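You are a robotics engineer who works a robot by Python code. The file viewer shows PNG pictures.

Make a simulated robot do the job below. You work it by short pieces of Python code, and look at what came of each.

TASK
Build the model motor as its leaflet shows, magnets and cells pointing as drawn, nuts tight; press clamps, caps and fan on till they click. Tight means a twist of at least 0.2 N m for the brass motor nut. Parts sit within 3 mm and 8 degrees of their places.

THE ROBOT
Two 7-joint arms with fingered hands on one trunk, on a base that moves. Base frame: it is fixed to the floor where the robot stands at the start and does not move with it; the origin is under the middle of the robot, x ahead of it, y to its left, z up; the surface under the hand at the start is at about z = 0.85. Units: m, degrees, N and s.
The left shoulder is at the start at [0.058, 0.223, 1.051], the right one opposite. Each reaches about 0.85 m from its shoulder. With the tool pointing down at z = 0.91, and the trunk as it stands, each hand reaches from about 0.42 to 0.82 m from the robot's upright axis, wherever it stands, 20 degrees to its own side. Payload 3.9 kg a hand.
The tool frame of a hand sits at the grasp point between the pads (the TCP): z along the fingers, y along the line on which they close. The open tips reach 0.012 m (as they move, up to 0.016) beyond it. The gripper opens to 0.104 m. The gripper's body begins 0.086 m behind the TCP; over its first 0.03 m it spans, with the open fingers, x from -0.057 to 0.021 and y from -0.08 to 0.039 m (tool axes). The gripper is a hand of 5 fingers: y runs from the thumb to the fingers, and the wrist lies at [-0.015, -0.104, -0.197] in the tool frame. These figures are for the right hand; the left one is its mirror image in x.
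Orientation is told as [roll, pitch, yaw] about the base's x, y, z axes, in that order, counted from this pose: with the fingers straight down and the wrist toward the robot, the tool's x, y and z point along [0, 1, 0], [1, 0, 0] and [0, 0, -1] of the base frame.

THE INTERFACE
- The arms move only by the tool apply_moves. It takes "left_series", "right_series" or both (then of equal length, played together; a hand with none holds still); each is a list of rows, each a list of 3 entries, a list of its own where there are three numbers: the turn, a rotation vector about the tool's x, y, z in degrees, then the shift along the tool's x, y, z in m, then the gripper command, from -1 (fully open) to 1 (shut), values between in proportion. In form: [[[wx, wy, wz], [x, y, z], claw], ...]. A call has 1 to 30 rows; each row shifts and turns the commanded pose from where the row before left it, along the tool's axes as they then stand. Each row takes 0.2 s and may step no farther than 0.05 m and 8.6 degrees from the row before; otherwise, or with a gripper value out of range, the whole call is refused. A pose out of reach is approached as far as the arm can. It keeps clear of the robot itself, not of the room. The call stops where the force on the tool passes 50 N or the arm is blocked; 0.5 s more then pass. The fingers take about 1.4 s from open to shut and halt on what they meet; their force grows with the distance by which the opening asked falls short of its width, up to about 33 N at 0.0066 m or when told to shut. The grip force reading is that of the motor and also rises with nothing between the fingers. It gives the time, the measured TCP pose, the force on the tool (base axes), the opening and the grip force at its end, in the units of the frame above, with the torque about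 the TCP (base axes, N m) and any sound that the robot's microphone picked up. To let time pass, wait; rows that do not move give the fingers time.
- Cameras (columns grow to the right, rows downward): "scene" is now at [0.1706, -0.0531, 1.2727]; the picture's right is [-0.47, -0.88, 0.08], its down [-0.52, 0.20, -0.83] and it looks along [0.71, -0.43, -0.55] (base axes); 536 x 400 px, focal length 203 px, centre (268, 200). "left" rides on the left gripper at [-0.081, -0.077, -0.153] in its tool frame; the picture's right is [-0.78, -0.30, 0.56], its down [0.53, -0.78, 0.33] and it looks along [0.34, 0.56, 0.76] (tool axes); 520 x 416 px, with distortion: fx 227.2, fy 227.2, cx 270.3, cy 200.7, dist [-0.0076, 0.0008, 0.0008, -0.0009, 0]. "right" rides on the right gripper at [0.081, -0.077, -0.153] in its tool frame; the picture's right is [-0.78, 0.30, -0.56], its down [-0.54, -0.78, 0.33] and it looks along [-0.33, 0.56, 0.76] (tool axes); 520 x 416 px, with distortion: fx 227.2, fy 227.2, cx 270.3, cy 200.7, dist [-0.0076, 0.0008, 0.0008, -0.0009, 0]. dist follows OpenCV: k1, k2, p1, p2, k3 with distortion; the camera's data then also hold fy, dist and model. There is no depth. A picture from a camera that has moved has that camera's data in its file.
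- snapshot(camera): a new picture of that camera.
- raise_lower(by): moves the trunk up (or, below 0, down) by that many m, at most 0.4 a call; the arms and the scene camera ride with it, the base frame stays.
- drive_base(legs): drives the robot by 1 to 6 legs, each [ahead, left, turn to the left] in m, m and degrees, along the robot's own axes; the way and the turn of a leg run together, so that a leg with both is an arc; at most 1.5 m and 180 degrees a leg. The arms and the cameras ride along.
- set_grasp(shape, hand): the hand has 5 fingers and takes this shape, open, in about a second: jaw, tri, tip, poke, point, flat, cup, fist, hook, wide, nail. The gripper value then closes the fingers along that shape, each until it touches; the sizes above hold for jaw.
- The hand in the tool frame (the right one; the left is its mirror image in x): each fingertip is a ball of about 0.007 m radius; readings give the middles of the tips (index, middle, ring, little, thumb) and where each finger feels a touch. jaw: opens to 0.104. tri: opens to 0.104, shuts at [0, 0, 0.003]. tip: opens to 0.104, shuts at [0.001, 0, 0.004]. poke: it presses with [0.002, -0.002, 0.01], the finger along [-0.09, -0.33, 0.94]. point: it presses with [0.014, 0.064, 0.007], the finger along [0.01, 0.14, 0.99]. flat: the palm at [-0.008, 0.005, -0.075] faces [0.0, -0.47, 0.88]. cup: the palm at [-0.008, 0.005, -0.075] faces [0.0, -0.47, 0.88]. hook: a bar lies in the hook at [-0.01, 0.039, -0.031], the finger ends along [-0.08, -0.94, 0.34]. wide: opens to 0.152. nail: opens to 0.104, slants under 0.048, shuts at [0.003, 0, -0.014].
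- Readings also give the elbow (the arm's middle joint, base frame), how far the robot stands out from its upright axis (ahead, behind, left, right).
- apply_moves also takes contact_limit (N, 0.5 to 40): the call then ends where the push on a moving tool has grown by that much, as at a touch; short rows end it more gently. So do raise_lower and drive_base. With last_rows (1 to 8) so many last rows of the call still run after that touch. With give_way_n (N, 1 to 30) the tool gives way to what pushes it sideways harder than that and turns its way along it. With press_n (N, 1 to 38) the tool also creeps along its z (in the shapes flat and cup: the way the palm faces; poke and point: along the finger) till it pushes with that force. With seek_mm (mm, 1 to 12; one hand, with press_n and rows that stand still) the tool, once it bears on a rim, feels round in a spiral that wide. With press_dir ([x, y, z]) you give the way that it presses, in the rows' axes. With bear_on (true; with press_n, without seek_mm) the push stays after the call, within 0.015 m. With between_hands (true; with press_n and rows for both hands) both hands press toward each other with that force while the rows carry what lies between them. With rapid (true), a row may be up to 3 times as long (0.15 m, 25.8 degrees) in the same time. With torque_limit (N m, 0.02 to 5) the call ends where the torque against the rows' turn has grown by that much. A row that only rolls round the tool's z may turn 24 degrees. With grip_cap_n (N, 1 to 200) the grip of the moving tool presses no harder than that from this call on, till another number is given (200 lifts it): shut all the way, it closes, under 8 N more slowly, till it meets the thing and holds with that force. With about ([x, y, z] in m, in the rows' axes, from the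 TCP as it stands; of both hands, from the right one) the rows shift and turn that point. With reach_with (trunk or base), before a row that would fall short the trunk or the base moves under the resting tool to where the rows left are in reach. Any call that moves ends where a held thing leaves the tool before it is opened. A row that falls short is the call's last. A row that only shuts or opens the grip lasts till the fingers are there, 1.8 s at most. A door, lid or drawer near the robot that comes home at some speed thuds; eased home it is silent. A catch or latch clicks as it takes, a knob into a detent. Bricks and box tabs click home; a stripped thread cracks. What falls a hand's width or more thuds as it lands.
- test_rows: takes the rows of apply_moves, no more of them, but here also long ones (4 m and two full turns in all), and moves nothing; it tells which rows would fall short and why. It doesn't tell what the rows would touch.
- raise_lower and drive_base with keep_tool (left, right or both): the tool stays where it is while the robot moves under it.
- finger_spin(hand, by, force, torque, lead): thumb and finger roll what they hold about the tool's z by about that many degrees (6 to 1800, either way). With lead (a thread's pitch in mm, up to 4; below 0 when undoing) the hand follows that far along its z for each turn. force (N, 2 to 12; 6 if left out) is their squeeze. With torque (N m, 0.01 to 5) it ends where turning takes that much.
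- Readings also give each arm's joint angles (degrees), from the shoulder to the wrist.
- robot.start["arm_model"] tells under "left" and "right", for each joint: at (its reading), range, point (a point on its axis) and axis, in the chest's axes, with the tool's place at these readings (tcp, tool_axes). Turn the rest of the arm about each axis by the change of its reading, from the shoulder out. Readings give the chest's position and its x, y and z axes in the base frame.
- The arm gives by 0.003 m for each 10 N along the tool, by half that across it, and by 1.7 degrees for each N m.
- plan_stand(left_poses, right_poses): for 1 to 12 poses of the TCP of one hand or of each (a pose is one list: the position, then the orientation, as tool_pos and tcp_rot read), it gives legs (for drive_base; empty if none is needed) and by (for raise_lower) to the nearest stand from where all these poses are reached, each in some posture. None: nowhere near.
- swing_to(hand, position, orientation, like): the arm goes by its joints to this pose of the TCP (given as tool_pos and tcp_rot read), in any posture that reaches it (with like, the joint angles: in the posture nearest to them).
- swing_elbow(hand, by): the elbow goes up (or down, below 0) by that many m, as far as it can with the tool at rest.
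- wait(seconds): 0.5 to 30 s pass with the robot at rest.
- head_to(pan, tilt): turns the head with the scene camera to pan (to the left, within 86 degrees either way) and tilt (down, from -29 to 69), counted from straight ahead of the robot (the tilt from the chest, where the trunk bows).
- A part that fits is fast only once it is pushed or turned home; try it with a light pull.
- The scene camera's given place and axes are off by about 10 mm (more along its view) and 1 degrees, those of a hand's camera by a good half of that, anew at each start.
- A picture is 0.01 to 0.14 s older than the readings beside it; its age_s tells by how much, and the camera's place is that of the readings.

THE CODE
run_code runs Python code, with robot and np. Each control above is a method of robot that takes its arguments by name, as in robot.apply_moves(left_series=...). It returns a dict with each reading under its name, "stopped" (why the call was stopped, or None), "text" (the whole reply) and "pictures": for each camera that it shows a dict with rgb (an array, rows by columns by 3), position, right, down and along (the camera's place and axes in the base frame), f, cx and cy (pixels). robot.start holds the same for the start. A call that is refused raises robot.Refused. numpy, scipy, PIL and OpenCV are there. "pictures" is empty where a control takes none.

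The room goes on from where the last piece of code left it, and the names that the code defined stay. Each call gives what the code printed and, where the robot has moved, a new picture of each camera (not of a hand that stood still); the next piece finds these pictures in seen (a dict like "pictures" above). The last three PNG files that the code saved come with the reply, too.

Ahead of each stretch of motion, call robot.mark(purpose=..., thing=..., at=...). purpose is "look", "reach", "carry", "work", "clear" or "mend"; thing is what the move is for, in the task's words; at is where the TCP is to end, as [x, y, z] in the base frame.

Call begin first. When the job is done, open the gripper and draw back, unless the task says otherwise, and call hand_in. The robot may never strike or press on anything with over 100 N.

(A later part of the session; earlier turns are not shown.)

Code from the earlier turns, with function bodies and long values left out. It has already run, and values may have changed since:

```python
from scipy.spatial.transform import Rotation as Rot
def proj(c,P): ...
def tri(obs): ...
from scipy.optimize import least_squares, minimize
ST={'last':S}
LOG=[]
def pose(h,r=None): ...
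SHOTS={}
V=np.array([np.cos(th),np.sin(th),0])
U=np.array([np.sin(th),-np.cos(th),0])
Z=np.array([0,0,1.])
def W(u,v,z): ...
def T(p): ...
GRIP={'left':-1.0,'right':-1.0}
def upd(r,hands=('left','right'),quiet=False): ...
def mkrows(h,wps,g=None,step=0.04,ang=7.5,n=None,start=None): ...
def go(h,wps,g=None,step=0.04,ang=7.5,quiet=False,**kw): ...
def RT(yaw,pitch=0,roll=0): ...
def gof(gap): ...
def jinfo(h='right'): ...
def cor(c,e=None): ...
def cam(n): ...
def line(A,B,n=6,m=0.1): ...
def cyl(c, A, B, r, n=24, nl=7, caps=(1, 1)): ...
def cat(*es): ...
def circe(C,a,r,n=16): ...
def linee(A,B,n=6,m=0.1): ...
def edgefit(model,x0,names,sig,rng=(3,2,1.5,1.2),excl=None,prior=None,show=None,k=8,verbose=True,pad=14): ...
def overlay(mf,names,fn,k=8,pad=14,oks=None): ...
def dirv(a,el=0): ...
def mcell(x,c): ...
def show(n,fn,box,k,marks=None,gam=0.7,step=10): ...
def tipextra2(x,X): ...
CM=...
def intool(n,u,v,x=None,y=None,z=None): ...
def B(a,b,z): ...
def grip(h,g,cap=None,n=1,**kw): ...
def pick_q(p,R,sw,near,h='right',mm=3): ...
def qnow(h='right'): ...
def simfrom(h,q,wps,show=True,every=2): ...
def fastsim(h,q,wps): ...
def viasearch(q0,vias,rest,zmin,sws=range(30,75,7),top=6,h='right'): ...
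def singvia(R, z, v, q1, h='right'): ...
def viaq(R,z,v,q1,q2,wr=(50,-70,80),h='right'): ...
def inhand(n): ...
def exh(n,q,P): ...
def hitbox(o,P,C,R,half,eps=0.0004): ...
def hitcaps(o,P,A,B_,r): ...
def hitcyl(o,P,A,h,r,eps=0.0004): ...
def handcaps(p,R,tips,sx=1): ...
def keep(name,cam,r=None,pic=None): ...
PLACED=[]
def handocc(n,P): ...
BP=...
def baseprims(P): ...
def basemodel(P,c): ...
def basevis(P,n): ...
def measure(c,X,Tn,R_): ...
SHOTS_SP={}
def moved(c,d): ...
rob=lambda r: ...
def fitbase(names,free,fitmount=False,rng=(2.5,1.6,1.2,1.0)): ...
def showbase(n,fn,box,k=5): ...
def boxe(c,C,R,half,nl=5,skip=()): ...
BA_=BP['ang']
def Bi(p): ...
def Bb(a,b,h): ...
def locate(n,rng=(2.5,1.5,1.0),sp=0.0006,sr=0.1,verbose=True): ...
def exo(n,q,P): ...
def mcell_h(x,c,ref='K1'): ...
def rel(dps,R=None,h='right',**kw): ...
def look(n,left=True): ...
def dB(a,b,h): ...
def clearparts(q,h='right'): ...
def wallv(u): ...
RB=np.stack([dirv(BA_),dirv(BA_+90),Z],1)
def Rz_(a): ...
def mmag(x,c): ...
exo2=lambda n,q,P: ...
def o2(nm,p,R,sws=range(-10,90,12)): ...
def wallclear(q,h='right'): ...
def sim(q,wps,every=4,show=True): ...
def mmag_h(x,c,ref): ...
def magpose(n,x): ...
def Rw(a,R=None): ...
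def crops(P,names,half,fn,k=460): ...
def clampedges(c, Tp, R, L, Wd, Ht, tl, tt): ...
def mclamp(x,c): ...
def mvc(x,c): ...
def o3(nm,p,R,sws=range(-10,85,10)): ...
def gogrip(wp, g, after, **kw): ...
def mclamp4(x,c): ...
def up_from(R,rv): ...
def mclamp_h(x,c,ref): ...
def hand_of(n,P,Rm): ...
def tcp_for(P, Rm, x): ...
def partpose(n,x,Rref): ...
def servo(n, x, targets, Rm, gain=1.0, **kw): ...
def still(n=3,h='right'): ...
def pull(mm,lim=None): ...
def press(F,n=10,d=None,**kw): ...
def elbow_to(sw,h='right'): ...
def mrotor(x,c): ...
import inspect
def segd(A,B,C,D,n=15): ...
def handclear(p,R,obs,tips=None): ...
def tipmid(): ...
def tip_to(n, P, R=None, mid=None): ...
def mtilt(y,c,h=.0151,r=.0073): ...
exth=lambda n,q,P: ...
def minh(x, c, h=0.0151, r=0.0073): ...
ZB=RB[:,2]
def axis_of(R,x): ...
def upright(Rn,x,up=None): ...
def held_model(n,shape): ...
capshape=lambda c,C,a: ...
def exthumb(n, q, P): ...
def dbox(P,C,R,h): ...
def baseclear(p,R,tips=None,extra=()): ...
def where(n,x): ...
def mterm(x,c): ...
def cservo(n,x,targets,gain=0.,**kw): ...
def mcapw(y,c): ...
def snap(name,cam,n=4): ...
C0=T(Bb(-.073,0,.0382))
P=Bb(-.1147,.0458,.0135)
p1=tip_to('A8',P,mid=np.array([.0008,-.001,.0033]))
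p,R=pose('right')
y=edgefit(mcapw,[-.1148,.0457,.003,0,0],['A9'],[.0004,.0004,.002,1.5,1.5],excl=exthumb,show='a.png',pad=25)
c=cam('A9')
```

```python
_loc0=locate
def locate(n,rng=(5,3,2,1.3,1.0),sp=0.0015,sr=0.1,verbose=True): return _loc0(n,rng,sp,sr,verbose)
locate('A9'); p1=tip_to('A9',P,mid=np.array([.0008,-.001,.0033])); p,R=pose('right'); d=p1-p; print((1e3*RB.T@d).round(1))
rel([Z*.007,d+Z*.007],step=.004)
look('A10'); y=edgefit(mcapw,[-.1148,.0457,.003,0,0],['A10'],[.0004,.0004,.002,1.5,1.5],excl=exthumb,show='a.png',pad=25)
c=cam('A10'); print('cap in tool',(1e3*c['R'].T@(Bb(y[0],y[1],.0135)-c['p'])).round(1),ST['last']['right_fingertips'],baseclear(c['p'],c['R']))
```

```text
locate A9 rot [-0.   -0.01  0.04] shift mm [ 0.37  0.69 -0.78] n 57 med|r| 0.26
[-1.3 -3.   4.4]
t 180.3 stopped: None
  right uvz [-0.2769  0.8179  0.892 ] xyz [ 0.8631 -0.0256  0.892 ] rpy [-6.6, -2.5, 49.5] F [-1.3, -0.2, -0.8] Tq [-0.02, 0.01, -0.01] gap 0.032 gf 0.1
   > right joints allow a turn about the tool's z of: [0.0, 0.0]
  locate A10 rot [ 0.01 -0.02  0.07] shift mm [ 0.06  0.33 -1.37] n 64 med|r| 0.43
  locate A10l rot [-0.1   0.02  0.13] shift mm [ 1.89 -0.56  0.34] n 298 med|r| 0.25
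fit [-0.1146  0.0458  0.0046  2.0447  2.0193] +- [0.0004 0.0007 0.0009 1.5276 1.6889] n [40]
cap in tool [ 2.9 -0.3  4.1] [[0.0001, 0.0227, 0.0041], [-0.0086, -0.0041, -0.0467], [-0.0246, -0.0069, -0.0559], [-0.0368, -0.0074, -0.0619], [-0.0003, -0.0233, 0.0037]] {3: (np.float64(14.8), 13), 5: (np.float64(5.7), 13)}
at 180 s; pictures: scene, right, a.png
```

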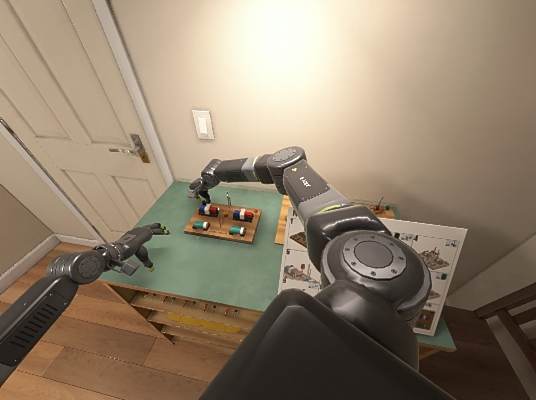

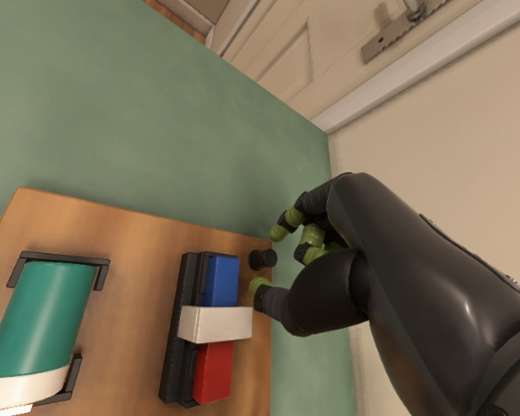

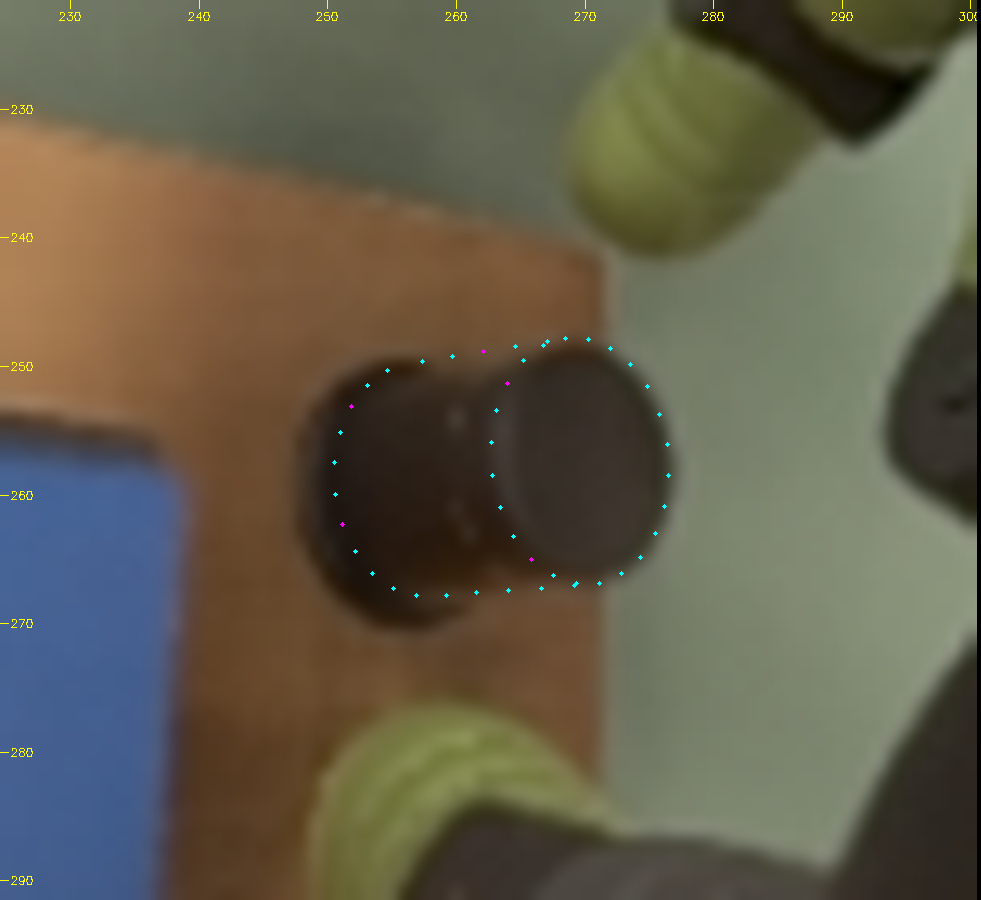

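```python
def locate(n,sp=0.0015,sr=0.1,verbose=True,starts=None):
    c0=cor(SHOTS[n]); CM[n]=c0; vis=basevis(BP,n); X,Tn,_=basemodel(BP,c0); X,Tn=X[vis],Tn[vis]; best=None
    if starts is None: starts=[(0,0)]+([(a,b) for a in (-.002,0,.002) for b in (-.002,0,.002) if a or b] if SHOTS[n]['cam']=='right' else [(0,-.002),(.002,0),(-.002,0)])
    for a,b in starts:
        d=np.r_[0,0,0,U*a+V*b]
        for R_ in (2.5,1.5,1.0):
            ok,e,nr,w=measure(moved(c0,d),X,Tn,R_)
            f=lambda y:np.r_[0.5*rob(((proj(moved(c0,y),X[ok])-e[ok])*nr[ok]).sum(1)*w[ok]/0.3),y[:3]/np.radians(sr),y[3:]/sp]
            d=least_squares(f,d,x_scale=3e-4,max_nfev=8).x
        r=((proj(moved(c0,d),X[ok])-e[ok])*nr[ok]).sum(1); sc=(w[ok]*np.exp(-.5*(r/.4)**2)).sum()
        if best is None or sc>best[0]: best=(sc,d,int(ok.sum()),np.median(np.abs(r)))
    sc,d,nn,md=best; CM[n]=moved(c0,d); LOC[n]=d
    if verbose: print('  locate',n,'rot',np.degrees(d[:3]).round(2),'shift mm',(1e3*T(d[3:])).round(2),'n',nn,'score %.0f'%sc,'med|r|',md.round(2))
    return CM[n]
LOC={}
import time; t0=time.time()
for n in ['A4','A5','A6','A7','A8','A9','A10','A10l']: locate(n)
print(time.time()-t0)
y=edgefit(mcapw,[-.1148,.0457,.003,0,0],['A10'],[.0004,.0004,.002,1.5,1.5],excl=exthumb,show='a.png',pad=25)
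c=cam('A10'); print('cap in tool',(1e3*c['R'].T@(Bb(y[0],y[1],.0135)-c['p'])).round(1))
```

```text
  locate A4 rot [-0.01 -0.01 -0.1 ] shift mm [-1.73 -0.03 -0.02] n 104 score 66 med|r| 0.26
  locate A5 rot [ 0.   -0.02  0.02] shift mm [-0.76 -0.71  0.52] n 84 score 54 med|r| 0.27
  locate A6 rot [ 0.01 -0.02 -0.  ] shift mm [-1.3   0.73 -0.14] n 81 score 49 med|r| 0.29
  locate A7 rot [-0.   -0.02 -0.  ] shift mm [ 0.24 -2.88  0.11] n 75 score 47 med|r| 0.27
  locate A8 rot [-0.01 -0.01  0.05] shift mm [ 0.41 -1.04 -0.67] n 68 score 42 med|r| 0.27
  locate A9 rot [-0.01 -0.02  0.05] shift mm [ 0.29 -1.98 -0.28] n 88 score 52 med|r| 0.33
  locate A10 rot [-0.01 -0.02  0.1 ] shift mm [ 0.06 -2.36 -0.35] n 88 score 54 med|r| 0.29
  locate A10l rot [-0.1   0.02  0.13] shift mm [ 1.86 -0.55  0.36] n 298 score 194 med|r| 0.25
7.324774265289307
fit [-0.1148  0.0458  0.003   1.0174  0.5536] +- [0.0004 0.0007 0.0009 1.649  1.6221] n [38]
cap in tool [0.6 0.8 5.4]
at 180 s; pictures: a.png
```

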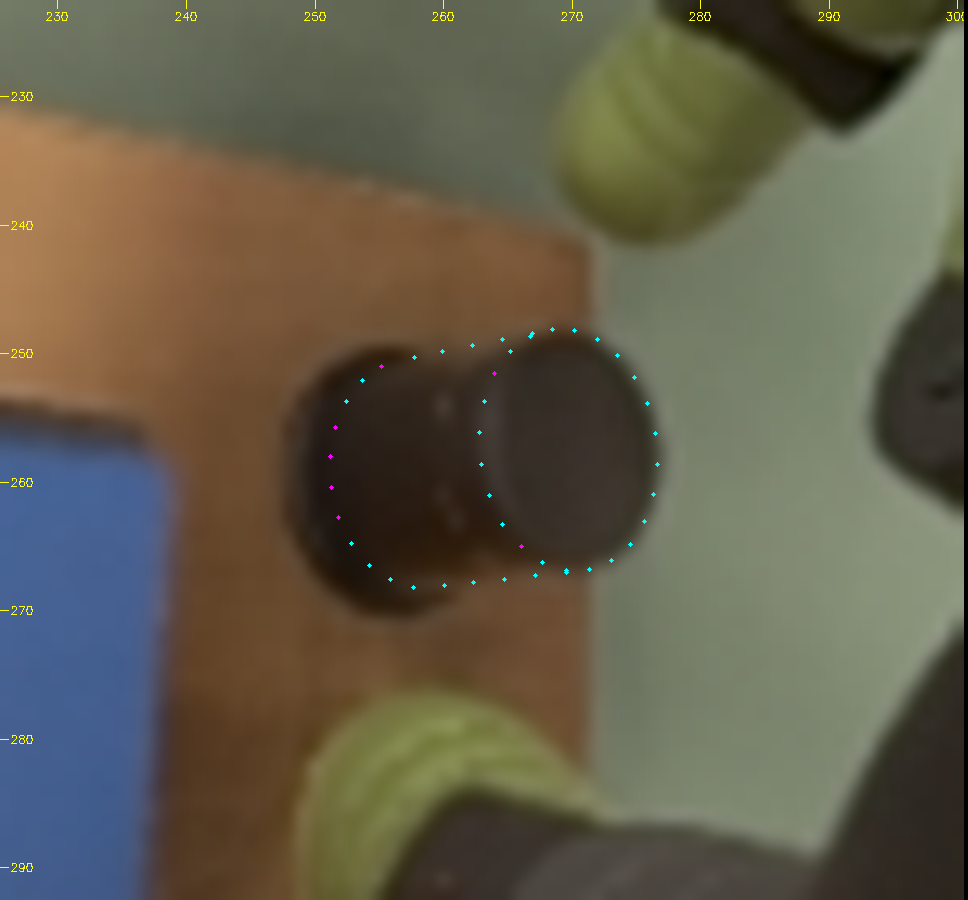

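```python
SHOTS_SP.clear()
print(RB.round(3),BA_)
def shiftbase(du,dv,da):
    global RB,BA_,ZB
    loc=[(Bi(o[1])) for o in PLACED]
    BP['u']+=du; BP['v']+=dv; BP['ang']+=da; BA_=BP['ang']; RB=Rot.from_euler('z',da,degrees=True).as_matrix()@RB
    for i,l in enumerate(loc): o=list(PLACED[i]); o[1]=Bb(*l); PLACED[i]=tuple(o)
shiftbase(-.0011,.0014,-.2); locate('A10')
p1=tip_to('A10',Bb(-.1148,.0458,.014),mid=np.array([.0006,-.001,.0035])); p,R=pose('right'); print((1e3*RB.T@(p1-p)).round(1))
robot.mark(purpose='work',thing='black cap',at=Bb(-.115,.046,.013).tolist())
go('right',[(p1,R)],g=gof(.022))
grip('right',1,7)
```

```text
[[-0.331  0.944  0.   ]
 [-0.944 -0.331  0.   ]
 [ 0.     0.     1.   ]] 1.0973647953065804
  locate A10 rot [-0.   -0.01  0.03] shift mm [-0.99 -0.71 -0.15] n 85 score 55 med|r| 0.26
[-1.6  1.  -1.6]
t 180.9 stopped: None
  right uvz [-0.2781  0.8186  0.8905] xyz [ 0.8642 -0.0247  0.8905] rpy [-6.6, -2.5, 49.5] F [0.4, 0.2, 0.3] Tq [0.02, -0.01, 0.01] gap 0.0256 gf 5.8
   > right joints allow a turn about the tool's z of: [0.0, 0.0]
t 182.1 stopped: None
  right uvz [-0.2779  0.8187  0.8904] xyz [ 0.8642 -0.0249  0.8904] rpy [-6.6, -2.5, 49.5] F [-0.2, 0.2, 0.5] Tq [-0.01, -0.03, 0.0] gap 0.0123 gf 7.2
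   > left_mean force: [0.22, 0.0, -0.09]
   > right_mean force: [0.17, 0.01, 0.3]
   > right_touch: [[0.0013, 0.0072, 0.0042], -, -, -, [-0.0004, -0.0085, 0.0021]]
   > right joints allow a turn about the tool's z of: [0.0, 0.0]
  tips [[0.0014, 0.011, 0.0038], [-0.0086, -0.0038, -0.0495], [-0.0252, -0.0072, -0.0577], [-0.0355, -0.0071, -0.0643], [0.0003, -0.0124, 0.0031]]
at 182 s; pictures: scene, right
```

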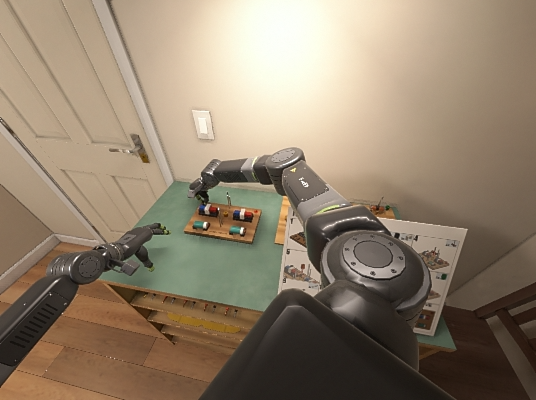

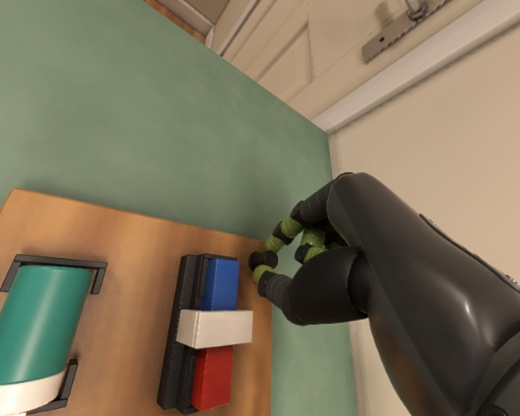

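```python
r=rel([-Z*.010],step=.001,contact_limit=8); print(r['right_fingertips'])
look('A11'); y=edgefit(mcapw,[-.1148,.0457,.0015,0,0],['A11'],[.0003,.0003,.002,1.,1.],excl=exthumb,show='a.png',pad=25)
```

```text
t 185.1 stopped: stopped in row 12 (right hand): the force on the tool changed by as much as was asked; the commanded pose now lies on the row's line, as far along as the tool got
  right uvz [-0.2792  0.817   0.8865] xyz [ 0.8631 -0.0231  0.8865] rpy [-6.7, -2.5, 49.5] F [-1.2, -1.0, 3.3] Tq [-0.01, 0.01, -0.01] gap 0.0112 gf 7.2
   > right_touch: [[-0.0005, 0.0052, 0.0032], -, -, -, [-0.0005, -0.0082, 0.0015]]
   > right joints allow a turn about the tool's z of: [0.0, 0.0]
   > stopped in row 12 (right hand): the force on the tool changed by as much as was asked; the commanded pose now lies on the row's line, as far along as the tool got
[[0.0007, 0.0115, 0.0033], [-0.0072, -0.0024, -0.0591], [-0.0253, -0.0036, -0.0659], [-0.0372, -0.006, -0.07], [0.0003, -0.0124, 0.0031]]
  locate A11 rot [-0.02 -0.03  0.06] shift mm [-1.03  1.44 -1.13] n 83 score 51 med|r| 0.31
  locate A11l rot [-0.1   0.04  0.07] shift mm [0.59 0.81 0.63] n 299 score 200 med|r| 0.21
fit [-0.1149  0.0457  0.0029  0.0484 -0.0054] +- [0.0004 0.0006 0.0008 1.446  1.4281] n [19]
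at 185 s; pictures: scene, right, a.png
```

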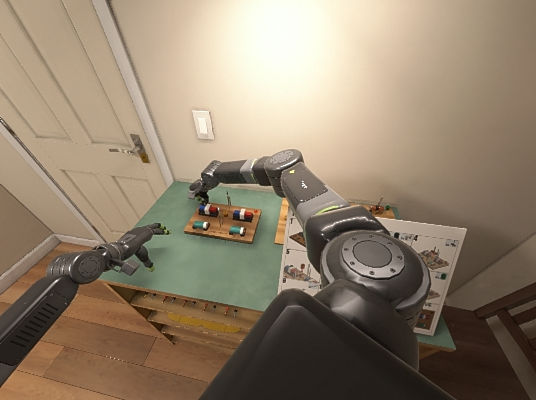

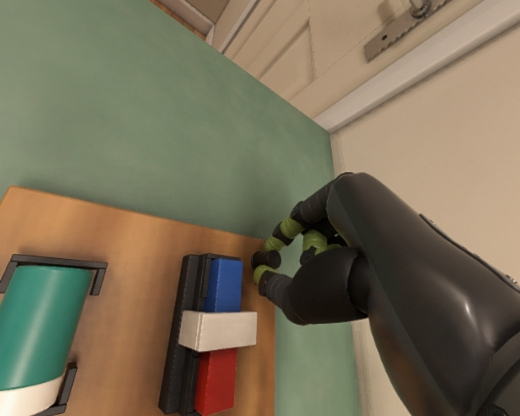

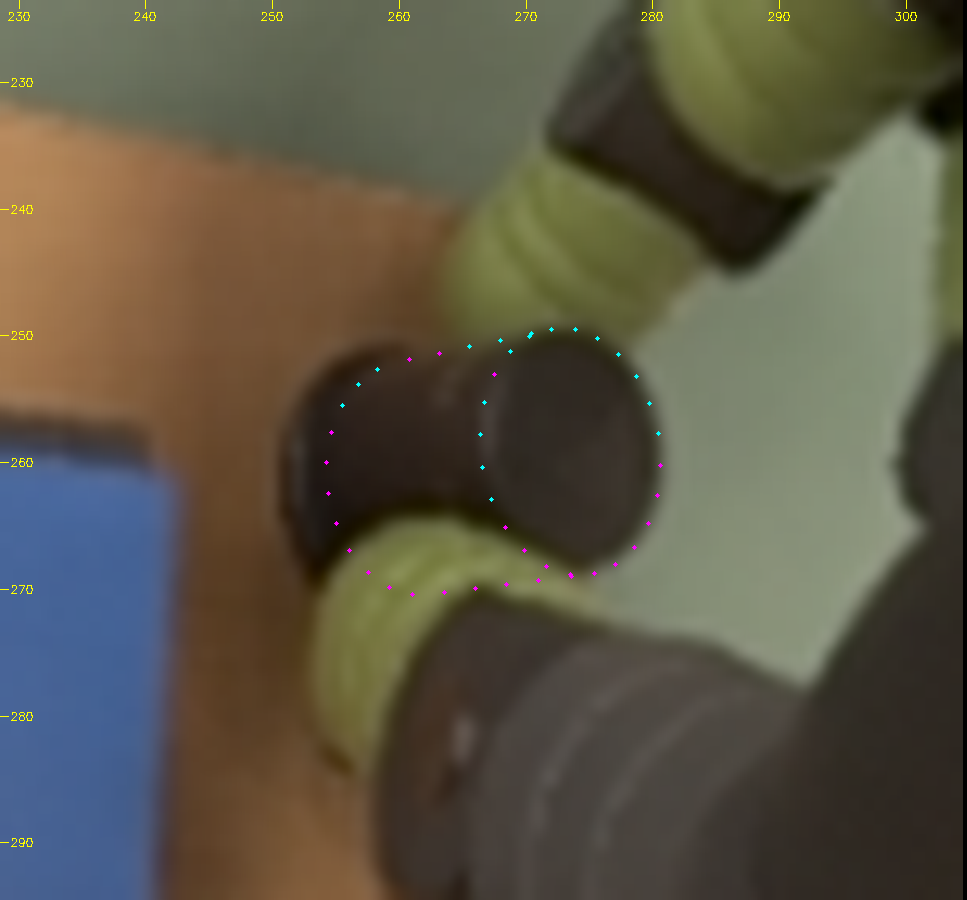

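```python
grip('right',gof(.024)); rel([Z*.02,Z*.05],step=.02)
r=upd(robot.set_grasp(shape='poke',hand='right'),('right',)); GRIP['right']=-1; jinfo()
look('A12'); y=edgefit(mcapw,[-.1148,.0457,.003,0,0],['A12'],[.0003,.0003,.002,1.,1.],excl=exthumb)
show('A12l','a.png',(220,60,340,170),8); show('A12','b.png',(180,170,380,350),5)
```

```text
t 186.7 stopped: None
  right uvz [-0.2786  0.8188  0.8859] xyz [ 0.8646 -0.0243  0.8859] rpy [-6.6, -2.5, 49.5] F [0.1, 1.0, 2.1] Tq [-0.02, 0.03, -0.05] gap 0.0276 gf 0.0
   > left_mean force: [0.01, 0.03, -0.09]
   > right_mean force: [-0.22, -0.17, 2.0]
   > right_touch: [-, -, -, -, [0.004, -0.0241, 0.0117]]
   > right joints allow a turn about the tool's z of: [0.0, 0.0]
   > heard: snap
  tips [[0.0004, 0.0199, 0.0043], [-0.0088, -0.0041, -0.0486], [-0.0246, -0.0069, -0.0573], [-0.036, -0.0078, -0.0625], [0.0002, -0.0208, 0.0025]]
t 188.1 stopped: None
  right uvz [-0.2783  0.8174  0.9337] xyz [ 0.8631 -0.0241  0.9337] rpy [-7.1, -2.6, 49.4] F [0.2, 0.3, -0.1] Tq [0.0, -0.02, 0.0] gap 0.0249 gf 0.1
   > right joints allow a turn about the tool's z of: [90.0, 0.0]
t 189.7 stopped: None
  right uvz [-0.2784  0.8171  0.9336] xyz [ 0.8629 -0.0239  0.9336] rpy [-7.1, -2.6, 49.4] F [-0.6, -0.1, -0.1] Tq [-0.04, 0.0, 0.01] gap 0.0001 gf 0.1
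  joints [81.6, 46.7, -100.3, 57.8, 79.2, -34.2, 10.8] sw 78 clear 50 tips [[0.0018, 0.0042, 0.0038], [-0.0092, -0.0024, -0.0452], [-0.0247, -0.0077, -0.0495], [-0.0373, -0.009, -0.0559], [0.0106, 0.0007, -0.0393]] trunk [-0.37, 0.021]
  locate A12 rot [-0.   -0.01  0.1 ] shift mm [-1.    0.1   0.67] n 107 score 68 med|r| 0.22
  locate A12l rot [-0.1   0.04  0.08] shift mm [0.52 0.76 0.63] n 291 score 199 med|r| 0.22
fit [-0.1147  0.0457  0.0032 -0.2321  0.5817] +- [0.0003 0.0005 0.0009 1.3133 1.3303] n [40]
at 190 s; pictures: scene, right, a.png, b.png
```

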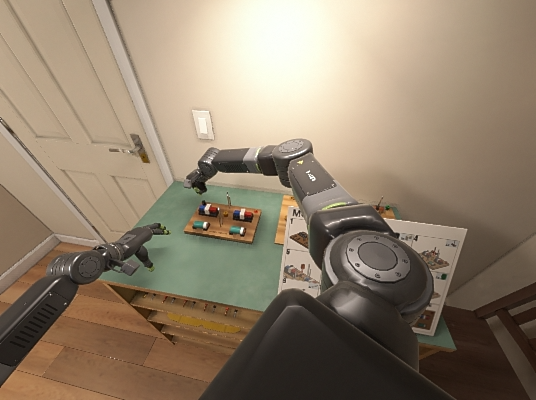

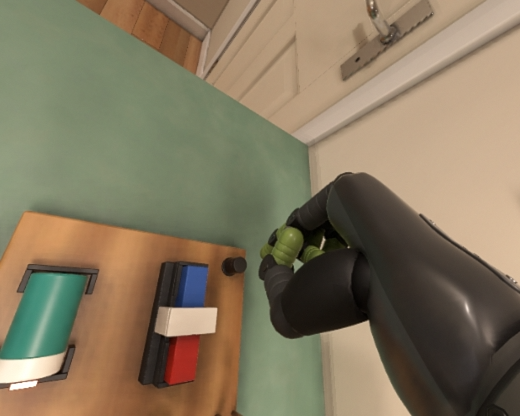

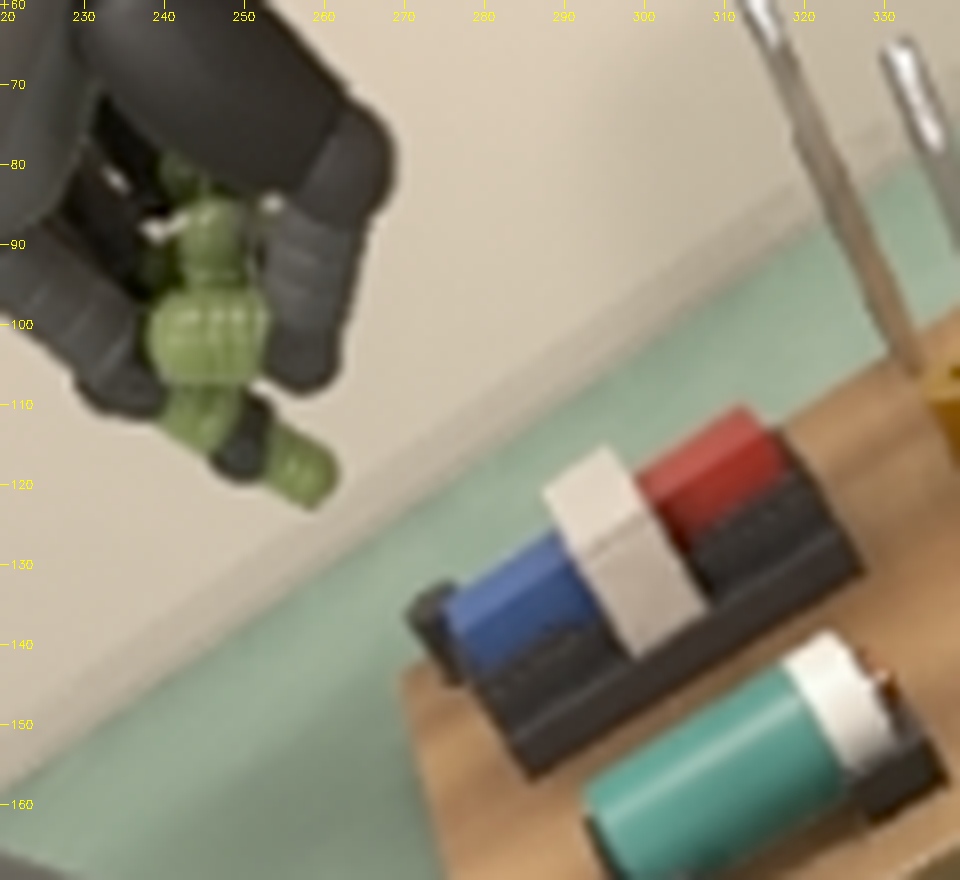

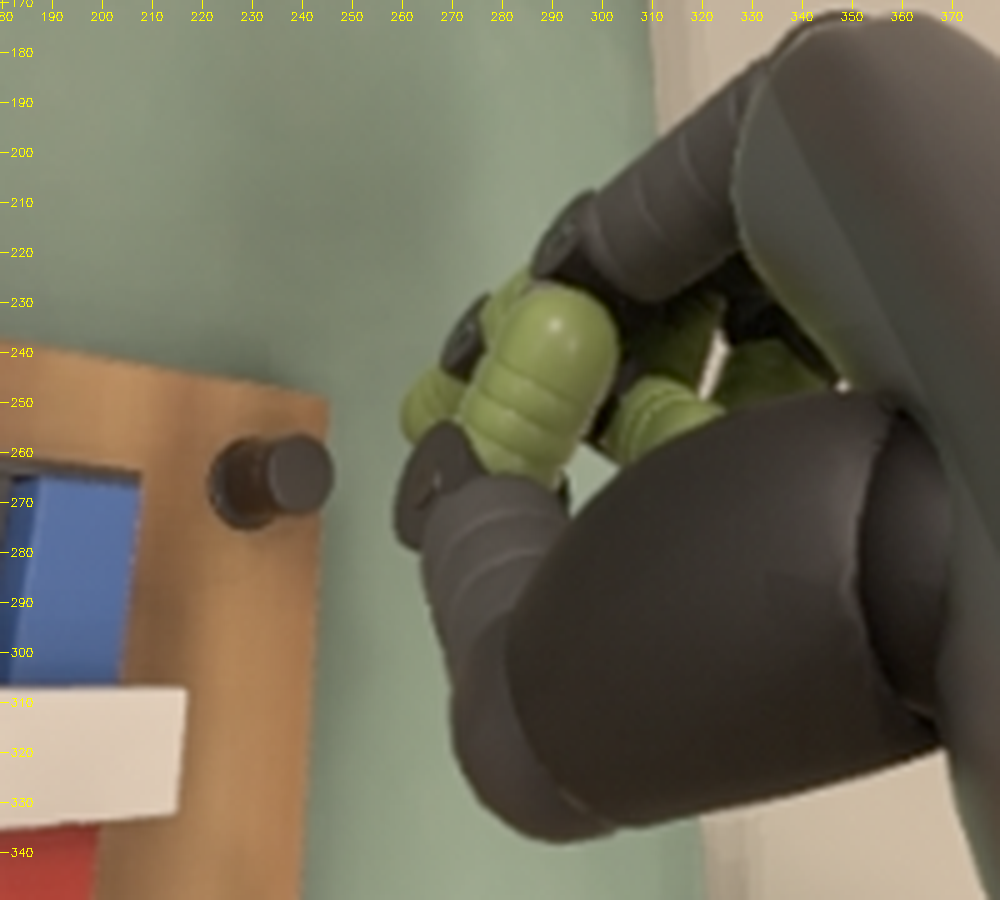

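```python
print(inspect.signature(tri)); c=cam('A12')
for nm,a,b in (('thumb joint',(268,267),(257.5,103)),('thumb tip',(289,238),(243,100)),('thumb mcp',(295,318),(262,80))):
    P_=tri([cam('A12'),cam('A12l')],[a,b]); P_=P_[0] if isinstance(P_,tuple) else P_; print(nm,(1e3*c['R'].T@(P_-c['p'])).round(1),(1e3*Bi(P_)).round(1))
print((1e3*Bi(c['p']+c['R']@np.array([.0018,.0042,.0038]))).round(1))
```

```text
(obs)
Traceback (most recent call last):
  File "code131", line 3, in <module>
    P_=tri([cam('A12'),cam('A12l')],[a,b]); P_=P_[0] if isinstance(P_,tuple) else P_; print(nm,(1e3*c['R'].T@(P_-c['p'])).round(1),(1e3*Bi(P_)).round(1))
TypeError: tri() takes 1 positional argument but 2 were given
at 190 s; pictures: none, as the robot has not moved
```

```python
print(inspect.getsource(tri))
for nm,a,b in (('thumb joint',(268,267),(257.5,103)),('thumb tip',(289,238),(243,100)),('thumb mcp',(295,318),(262,80))):
    try: P_=tri([(cam('A12'),a),(cam('A12l'),b)])
    except Exception as e: P_=tri([('A12',a),('A12l',b)])
    P_=P_[0] if isinstance(P_,tuple) else P_; print(nm,(1e3*c['R'].T@(P_-c['p'])).round(1),(1e3*Bi(P_)).round(1))
print((1e3*Bi(c['p']+c['R']@np.array([.0018,.0042,.0038]))).round(1))
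```

```text
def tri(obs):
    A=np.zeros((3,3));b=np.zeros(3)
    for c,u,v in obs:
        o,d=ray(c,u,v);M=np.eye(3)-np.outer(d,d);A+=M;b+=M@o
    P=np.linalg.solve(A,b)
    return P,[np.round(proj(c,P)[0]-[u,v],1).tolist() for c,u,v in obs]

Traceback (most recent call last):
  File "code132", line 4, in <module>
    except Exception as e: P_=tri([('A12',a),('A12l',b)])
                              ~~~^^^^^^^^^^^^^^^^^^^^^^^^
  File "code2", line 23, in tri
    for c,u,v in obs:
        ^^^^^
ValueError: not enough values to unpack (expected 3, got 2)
at 190 s; pictures: none, as the robot has not moved
```

```python
for nm,a,b in (('thumb joint',(268,267),(257.5,103)),('thumb tip',(289,238),(243,100)),('thumb mcp',(295,318),(262,80))):
    P_,e=tri([(cam('A12'),*a),(cam('A12l'),*b)]); print(nm,(1e3*c['R'].T@(P_-c['p'])).round(1),(1e3*Bi(P_)).round(1),e)
print((1e3*Bi(c['p']+c['R']@np.array([.0018,.0042,.0038]))).round(1))
```

```text
thumb joint [ 14.6 -17.6 -28.2] [-104.4   21.8   86.9] [[-0.0, 0.1], [-0.0, 0.0]]
thumb tip [ 15.3  -0.5 -43.3] [-120.7   25.3  102.5] [[-0.0, 0.3], [-0.1, 0.0]]
thumb mcp [  3.9 -41.1 -51.4] [-78.6  20.3 110.2] [[-0.6, -3.3], [0.7, -0.8]]
[-120.    45.7   57.8]
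at 190 s; pictures: none, as the robot has not moved
```

```python
mid=np.array([.0018,.0035,.0038]); R=pose('right')[1]
p1=tip_to('A12',Bb(-.1148,.0457,.031),mid=mid)
go('right',[(p1,R)],step=.015)
r=rel([-Z*.014],step=.003,contact_limit=4); print(r['right_fingertips'][0])
snap('A13','right'); locate('A13'); c=cam('A13'); print((1e3*Bi(c['p']+c['R']@np.array(r['right_fingertips'][0]))).round(1))
snap('A13l','left'); show('A13l','a.png',(240,90,320,160),10)
```

```text
t 190.9 stopped: None
  right uvz [-0.2746  0.8187  0.9084] xyz [ 0.8631 -0.028   0.9084] rpy [-7.1, -2.6, 49.4] F [-0.9, -0.9, 0.8] Tq [0.03, 0.0, 0.01] gap 0.0001 gf 0.1
   > right joints allow a turn about the tool's z of: [0.0, 0.0]
t 192.6 stopped: stopped in row 6 (right hand): the force on the tool changed by as much as was asked; the commanded pose now lies on the row's line, as far along as the tool got
  right uvz [-0.2747  0.8184  0.9008] xyz [ 0.8628 -0.0278  0.9008] rpy [-7.0, -2.6, 49.4] F [-0.5, -0.5, 0.4] Tq [-0.03, 0.0, 0.0] gap 0.0001 gf 0.0
   > right joints allow a turn about the tool's z of: [0.0, 0.0]
   > stopped in row 6 (right hand): the force on the tool changed by as much as was asked; the commanded pose now lies on the row's line, as far along as the tool got
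[0.003, -0.0017, 0.0017]
  locate A13 rot [-0.02 -0.    0.11] shift mm [-0.93 -0.    0.35] n 94 score 55 med|r| 0.31
[-111.2   43.3   26.3]
at 193 s; pictures: scene, right, a.png
```

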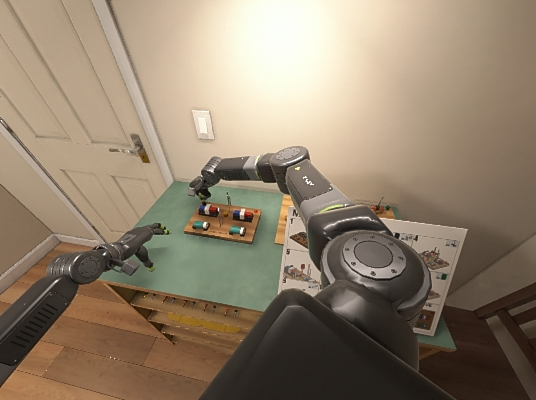

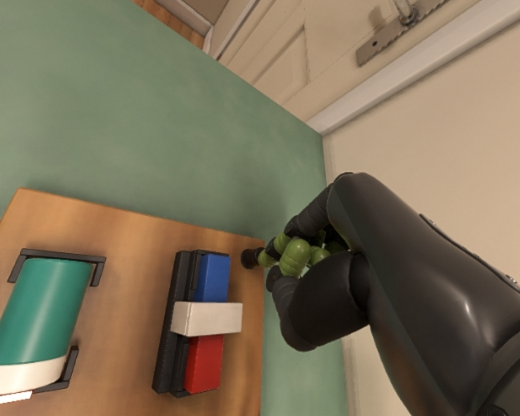

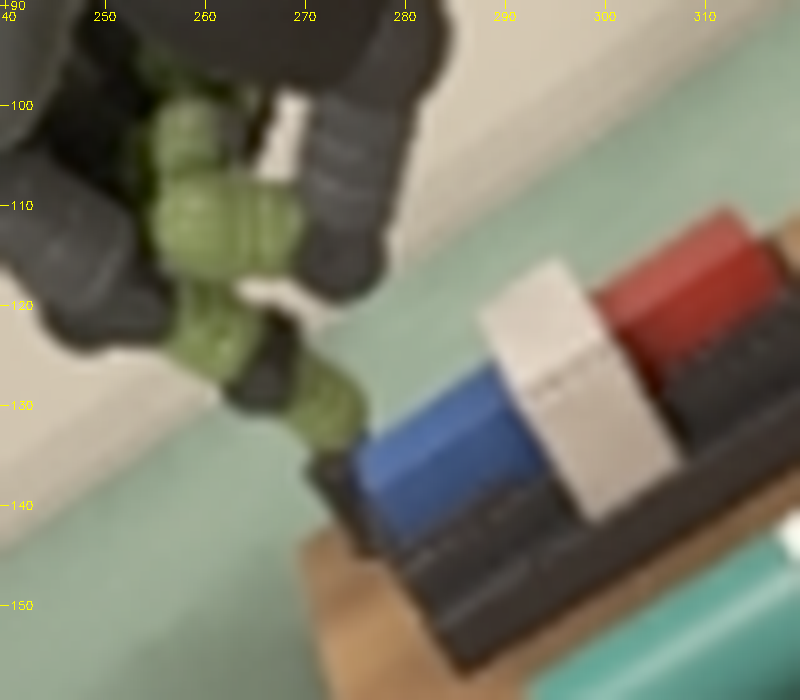

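```python
rel([dB(-3.6,2.3,.8)])
r=press(14,7); print(r['right_fingertips'][0])
snap('A14','right'); locate('A14'); c=cam('A14'); print((1e3*Bi(c['p']+c['R']@np.array(r['right_fingertips'][0]))).round(1))
snap('A14l','left'); show('A14l','a.png',(240,90,320,160),10)
```

```text
t 193.3 stopped: None
  right uvz [-0.2775  0.8205  0.9021] xyz [ 0.8658 -0.0259  0.9021] rpy [-7.0, -2.6, 49.4] F [0.7, 0.0, 0.7] Tq [0.04, 0.01, 0.01] gap 0.0001 gf 0.1
   > right joints allow a turn about the tool's z of: [0.0, 0.0]
t 195.0 stopped: None
  right uvz [-0.281   0.8216  0.9012] xyz [ 0.868  -0.023   0.9012] rpy [-6.8, -3.3, 49.5] F [1.5, 0.0, 12.9] Tq [0.05, -0.03, -0.02] gap 0.0001 gf 0.0
   > left_mean force: [0.15, 0.14, -0.31]
   > right_mean force: [1.33, -0.13, 11.41]
   > right_touch: [[0.0054, 0.0017, 0.0099], -, -, -, -]
   > right joints allow a turn about the tool's z of: [0.0, 0.0]
[0.0023, -0.0004, 0.0018]
  locate A14 rot [-0.   -0.01  0.02] shift mm [-0.59 -0.75  0.11] n 97 score 60 med|r| 0.22
[-118.1   47.    26.5]
at 195 s; pictures: scene, right, a.png
```

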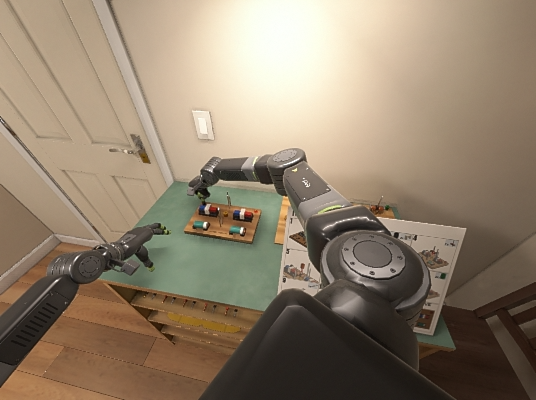

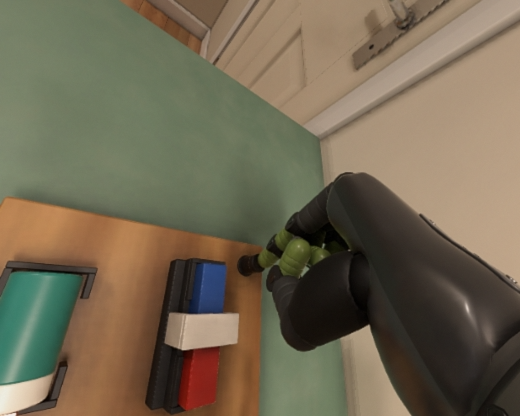

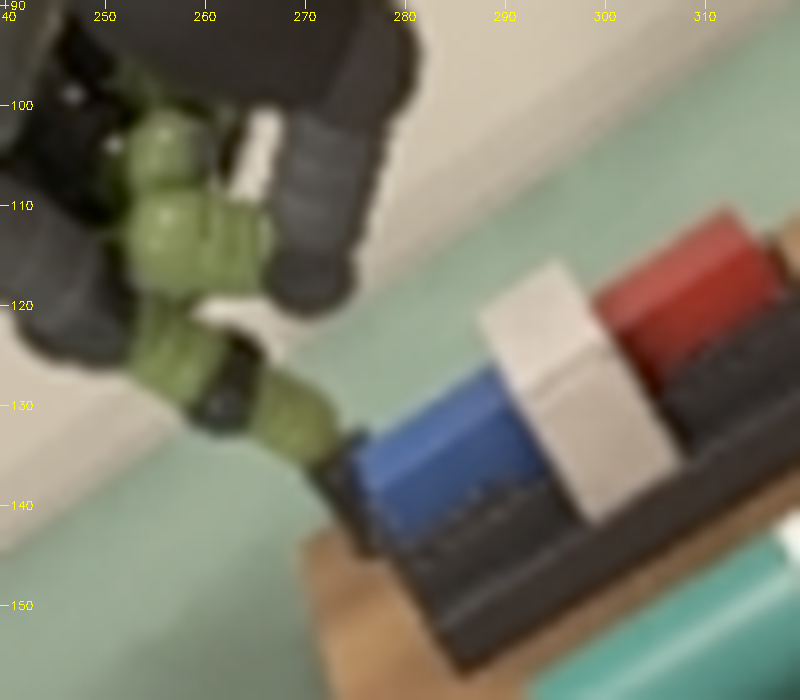

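```python
rel([Z*.02,Z*.047+dB(3,-1,0)],step=.02)
r=upd(robot.set_grasp(shape='tip',hand='right'),('right',)); GRIP['right']=-1
grip('right',gof(.024))
snap('A15','right'); locate('A15'); c=cam('A15'); print((1e3*Bi(c['p'])).round(1))
Rc=RT(72,-4,-7); p1=tip_to('A15',Bb(-.1148,.0457,.0135),Rc,mid=np.array([.0006,-.001,.0035]))
go('right',[(p1+Z*.014,Rc),(p1,Rc)],step=.01)
look('A16'); y=edgefit(mcapw,[-.1148,.0457,.003,0,0],['A16'],[.0004,.0004,.002,1.5,1.5],excl=exthumb,show='a.png',pad=25)
c=cam('A16'); print('cap in tool',(1e3*c['R'].T@(Bb(y[0],y[1],.0135)-c['p'])).round(1),ST['last']['right_fingertips'],baseclear(c['p'],c['R']))
```

```text
t 196.1 stopped: None
  right uvz [-0.2754  0.8193  0.9373] xyz [ 0.8639 -0.0275  0.9373] rpy [-7.1, -2.8, 49.5] F [-1.1, -0.1, 0.1] Tq [-0.03, 0.02, 0.01] gap 0.0001 gf 0.1
   > right joints allow a turn about the tool's z of: [90.0, 0.0]
t 197.0 stopped: None
  right uvz [-0.2752  0.8192  0.9376] xyz [ 0.8637 -0.0276  0.9376] rpy [-7.1, -2.7, 49.5] F [-0.6, -0.3, 0.8] Tq [-0.03, 0.0, -0.01] gap 0.094 gf 0.0
t 199.2 stopped: None
  right uvz [-0.2753  0.819   0.9376] xyz [ 0.8636 -0.0275  0.9376] rpy [-7.1, -2.7, 49.5] F [-0.3, 0.5, 0.7] Tq [0.01, 0.01, -0.03] gap 0.0233 gf 0.2
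   > left_mean force: [-0.08, 0.01, -0.01]
   > right_mean force: [0.03, 0.03, -0.07]
   > right joints allow a turn about the tool's z of: [90.0, 0.0]
  tips [[-0.0002, 0.0192, 0.0044], [-0.0091, -0.0043, -0.0469], [-0.0249, -0.0073, -0.055], [-0.0361, -0.0085, -0.0629], [0.0008, -0.02, 0.0033]]
  locate A15 rot [ 0.   -0.01  0.1 ] shift mm [-1.59 -0.37  0.83] n 114 score 72 med|r| 0.26
[-112.9   46.7   65.7]
t 200.9 stopped: None
  right uvz [-0.2784  0.8184  0.8913] xyz [ 0.8641 -0.0243  0.8913] rpy [-6.9, -3.7, 51.9] F [0.1, 0.3, 0.2] Tq [0.0, -0.03, -0.02] gap 0.0229 gf 0.0
   > right joints allow a turn about the tool's z of: [0.0, 0.0]
  locate A16 rot [-0.02 -0.01  0.05] shift mm [-1.03 -0.09 -0.47] n 85 score 51 med|r| 0.33
  locate A16l rot [-0.09  0.05  0.1 ] shift mm [-0.1   0.65  0.29] n 288 score 196 med|r| 0.23
fit [-0.1149  0.0457  0.0033 -0.446   0.2297] +- [0.0004 0.0007 0.0009 1.4521 1.539 ] n [36]
cap in tool [ 1.1 -1.1  4.5] [[-0.0002, 0.0192, 0.0044], [-0.0091, -0.0043, -0.0469], [-0.0249, -0.0073, -0.055], [-0.0361, -0.0085, -0.0629], [0.0008, -0.02, 0.0033]] {3: (np.float64(14.3), 13), 5: (np.float64(6.2), 13)}
at 201 s; pictures: scene, right, a.png
```

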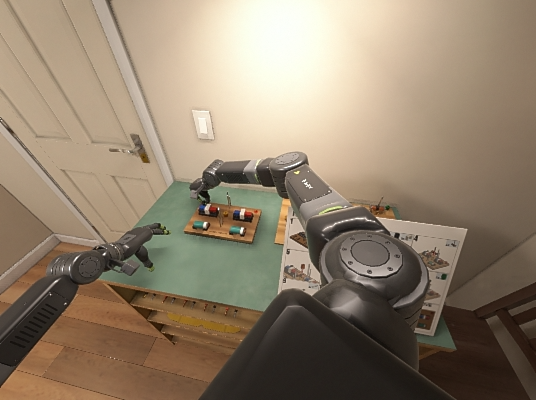

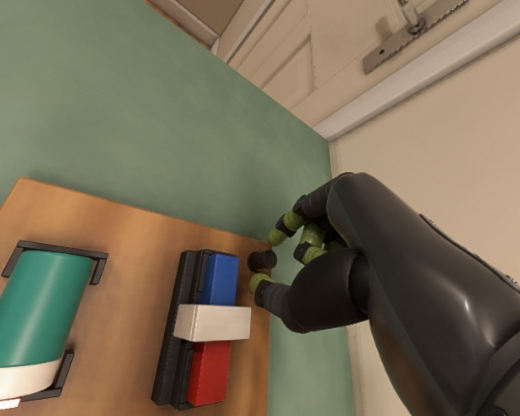

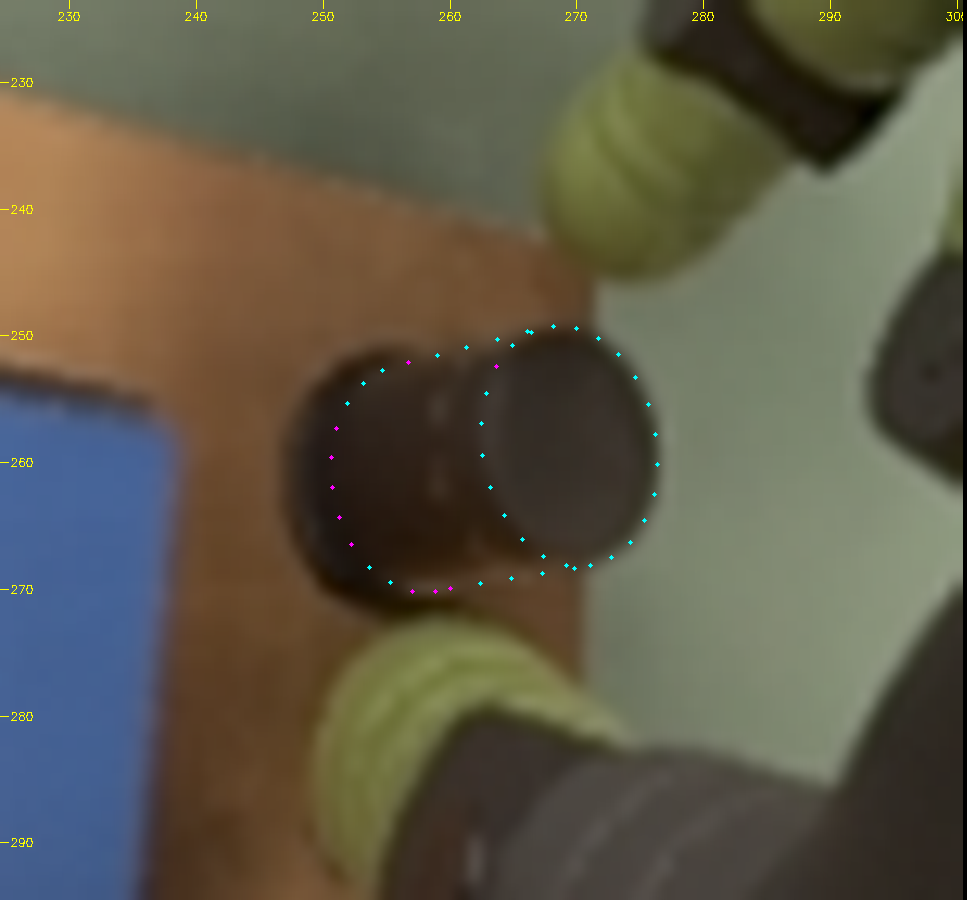

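```python
rel([-Z*.0025]); grip('right',1,7)
z0=pose('right')[0][2]; r=press(3.5,7,Z); print('rise mm',1e3*(pose('right')[0][2]-z0),r['right_fingertips'][0],r['right_fingertips'][4])
snap('A17','right'); locate('A17'); y=edgefit(mcapw,[-.1148,.0457,.003,0,0],['A17'],[.0003,.0003,.003,1.,1.],excl=exthumb,show='a.png',pad=25)
```

```text
t 201.3 stopped: None
  right uvz [-0.2778  0.8193  0.8885] xyz [ 0.8647 -0.0252  0.8885] rpy [-6.9, -3.7, 51.9] F [0.1, -0.9, 0.3] Tq [-0.02, -0.01, 0.0] gap 0.0229 gf 0.1
   > right joints allow a turn about the tool's z of: [0.0, 0.0]
t 203.4 stopped: None
  right uvz [-0.278   0.8194  0.8881] xyz [ 0.8649 -0.025   0.8881] rpy [-7.0, -3.7, 52.0] F [-0.1, 1.6, -0.2] Tq [0.03, -0.02, -0.03] gap 0.0084 gf 6.9
   > left_mean force: [0.1, -0.22, 0.07]
   > right_mean force: [0.52, 0.6, 0.25]
   > right_touch: [[-0.0008, 0.007, 0.0033], -, -, -, [0.0004, -0.0065, 0.0011]]
   > right joints allow a turn about the tool's z of: [0.0, 0.0]
  tips [[0.0011, 0.0106, 0.0047], [-0.0083, -0.0021, -0.0581], [-0.0245, -0.0057, -0.0635], [-0.0371, -0.0057, -0.0696], [0.0002, -0.0132, 0.003]]
t 205.1 stopped: None
  right uvz [-0.2785  0.8194  0.8952] xyz [ 0.8651 -0.0246  0.8952] rpy [-6.9, -3.7, 51.9] F [-0.2, -0.1, -0.2] Tq [0.01, 0.01, -0.02] gap 0.0084 gf 7.2
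   > left_mean force: [0.09, 0.06, 0.16]
   > right_mean force: [0.16, 0.42, -0.66]
   > right_touch: [[0.0009, 0.0075, 0.0024], -, -, -, [0.0, -0.0082, 0.0015]]
   > right joints allow a turn about the tool's z of: [0.0, 0.0]
   > heard: pop
rise mm 7.099999999999995 [0.0011, 0.0106, 0.0047] [0.0019, -0.0138, 0.0032]
  locate A17 rot [0.   0.   0.02] shift mm [-0.66 -1.52  0.77] n 82 score 49 med|r| 0.29
fit [-0.1149  0.0457 -0.0026  0.7604 -0.741 ] +- [0.0003 0.0006 0.0009 1.5368 1.7768] n [23]
at 205 s; pictures: scene, right, a.png
```

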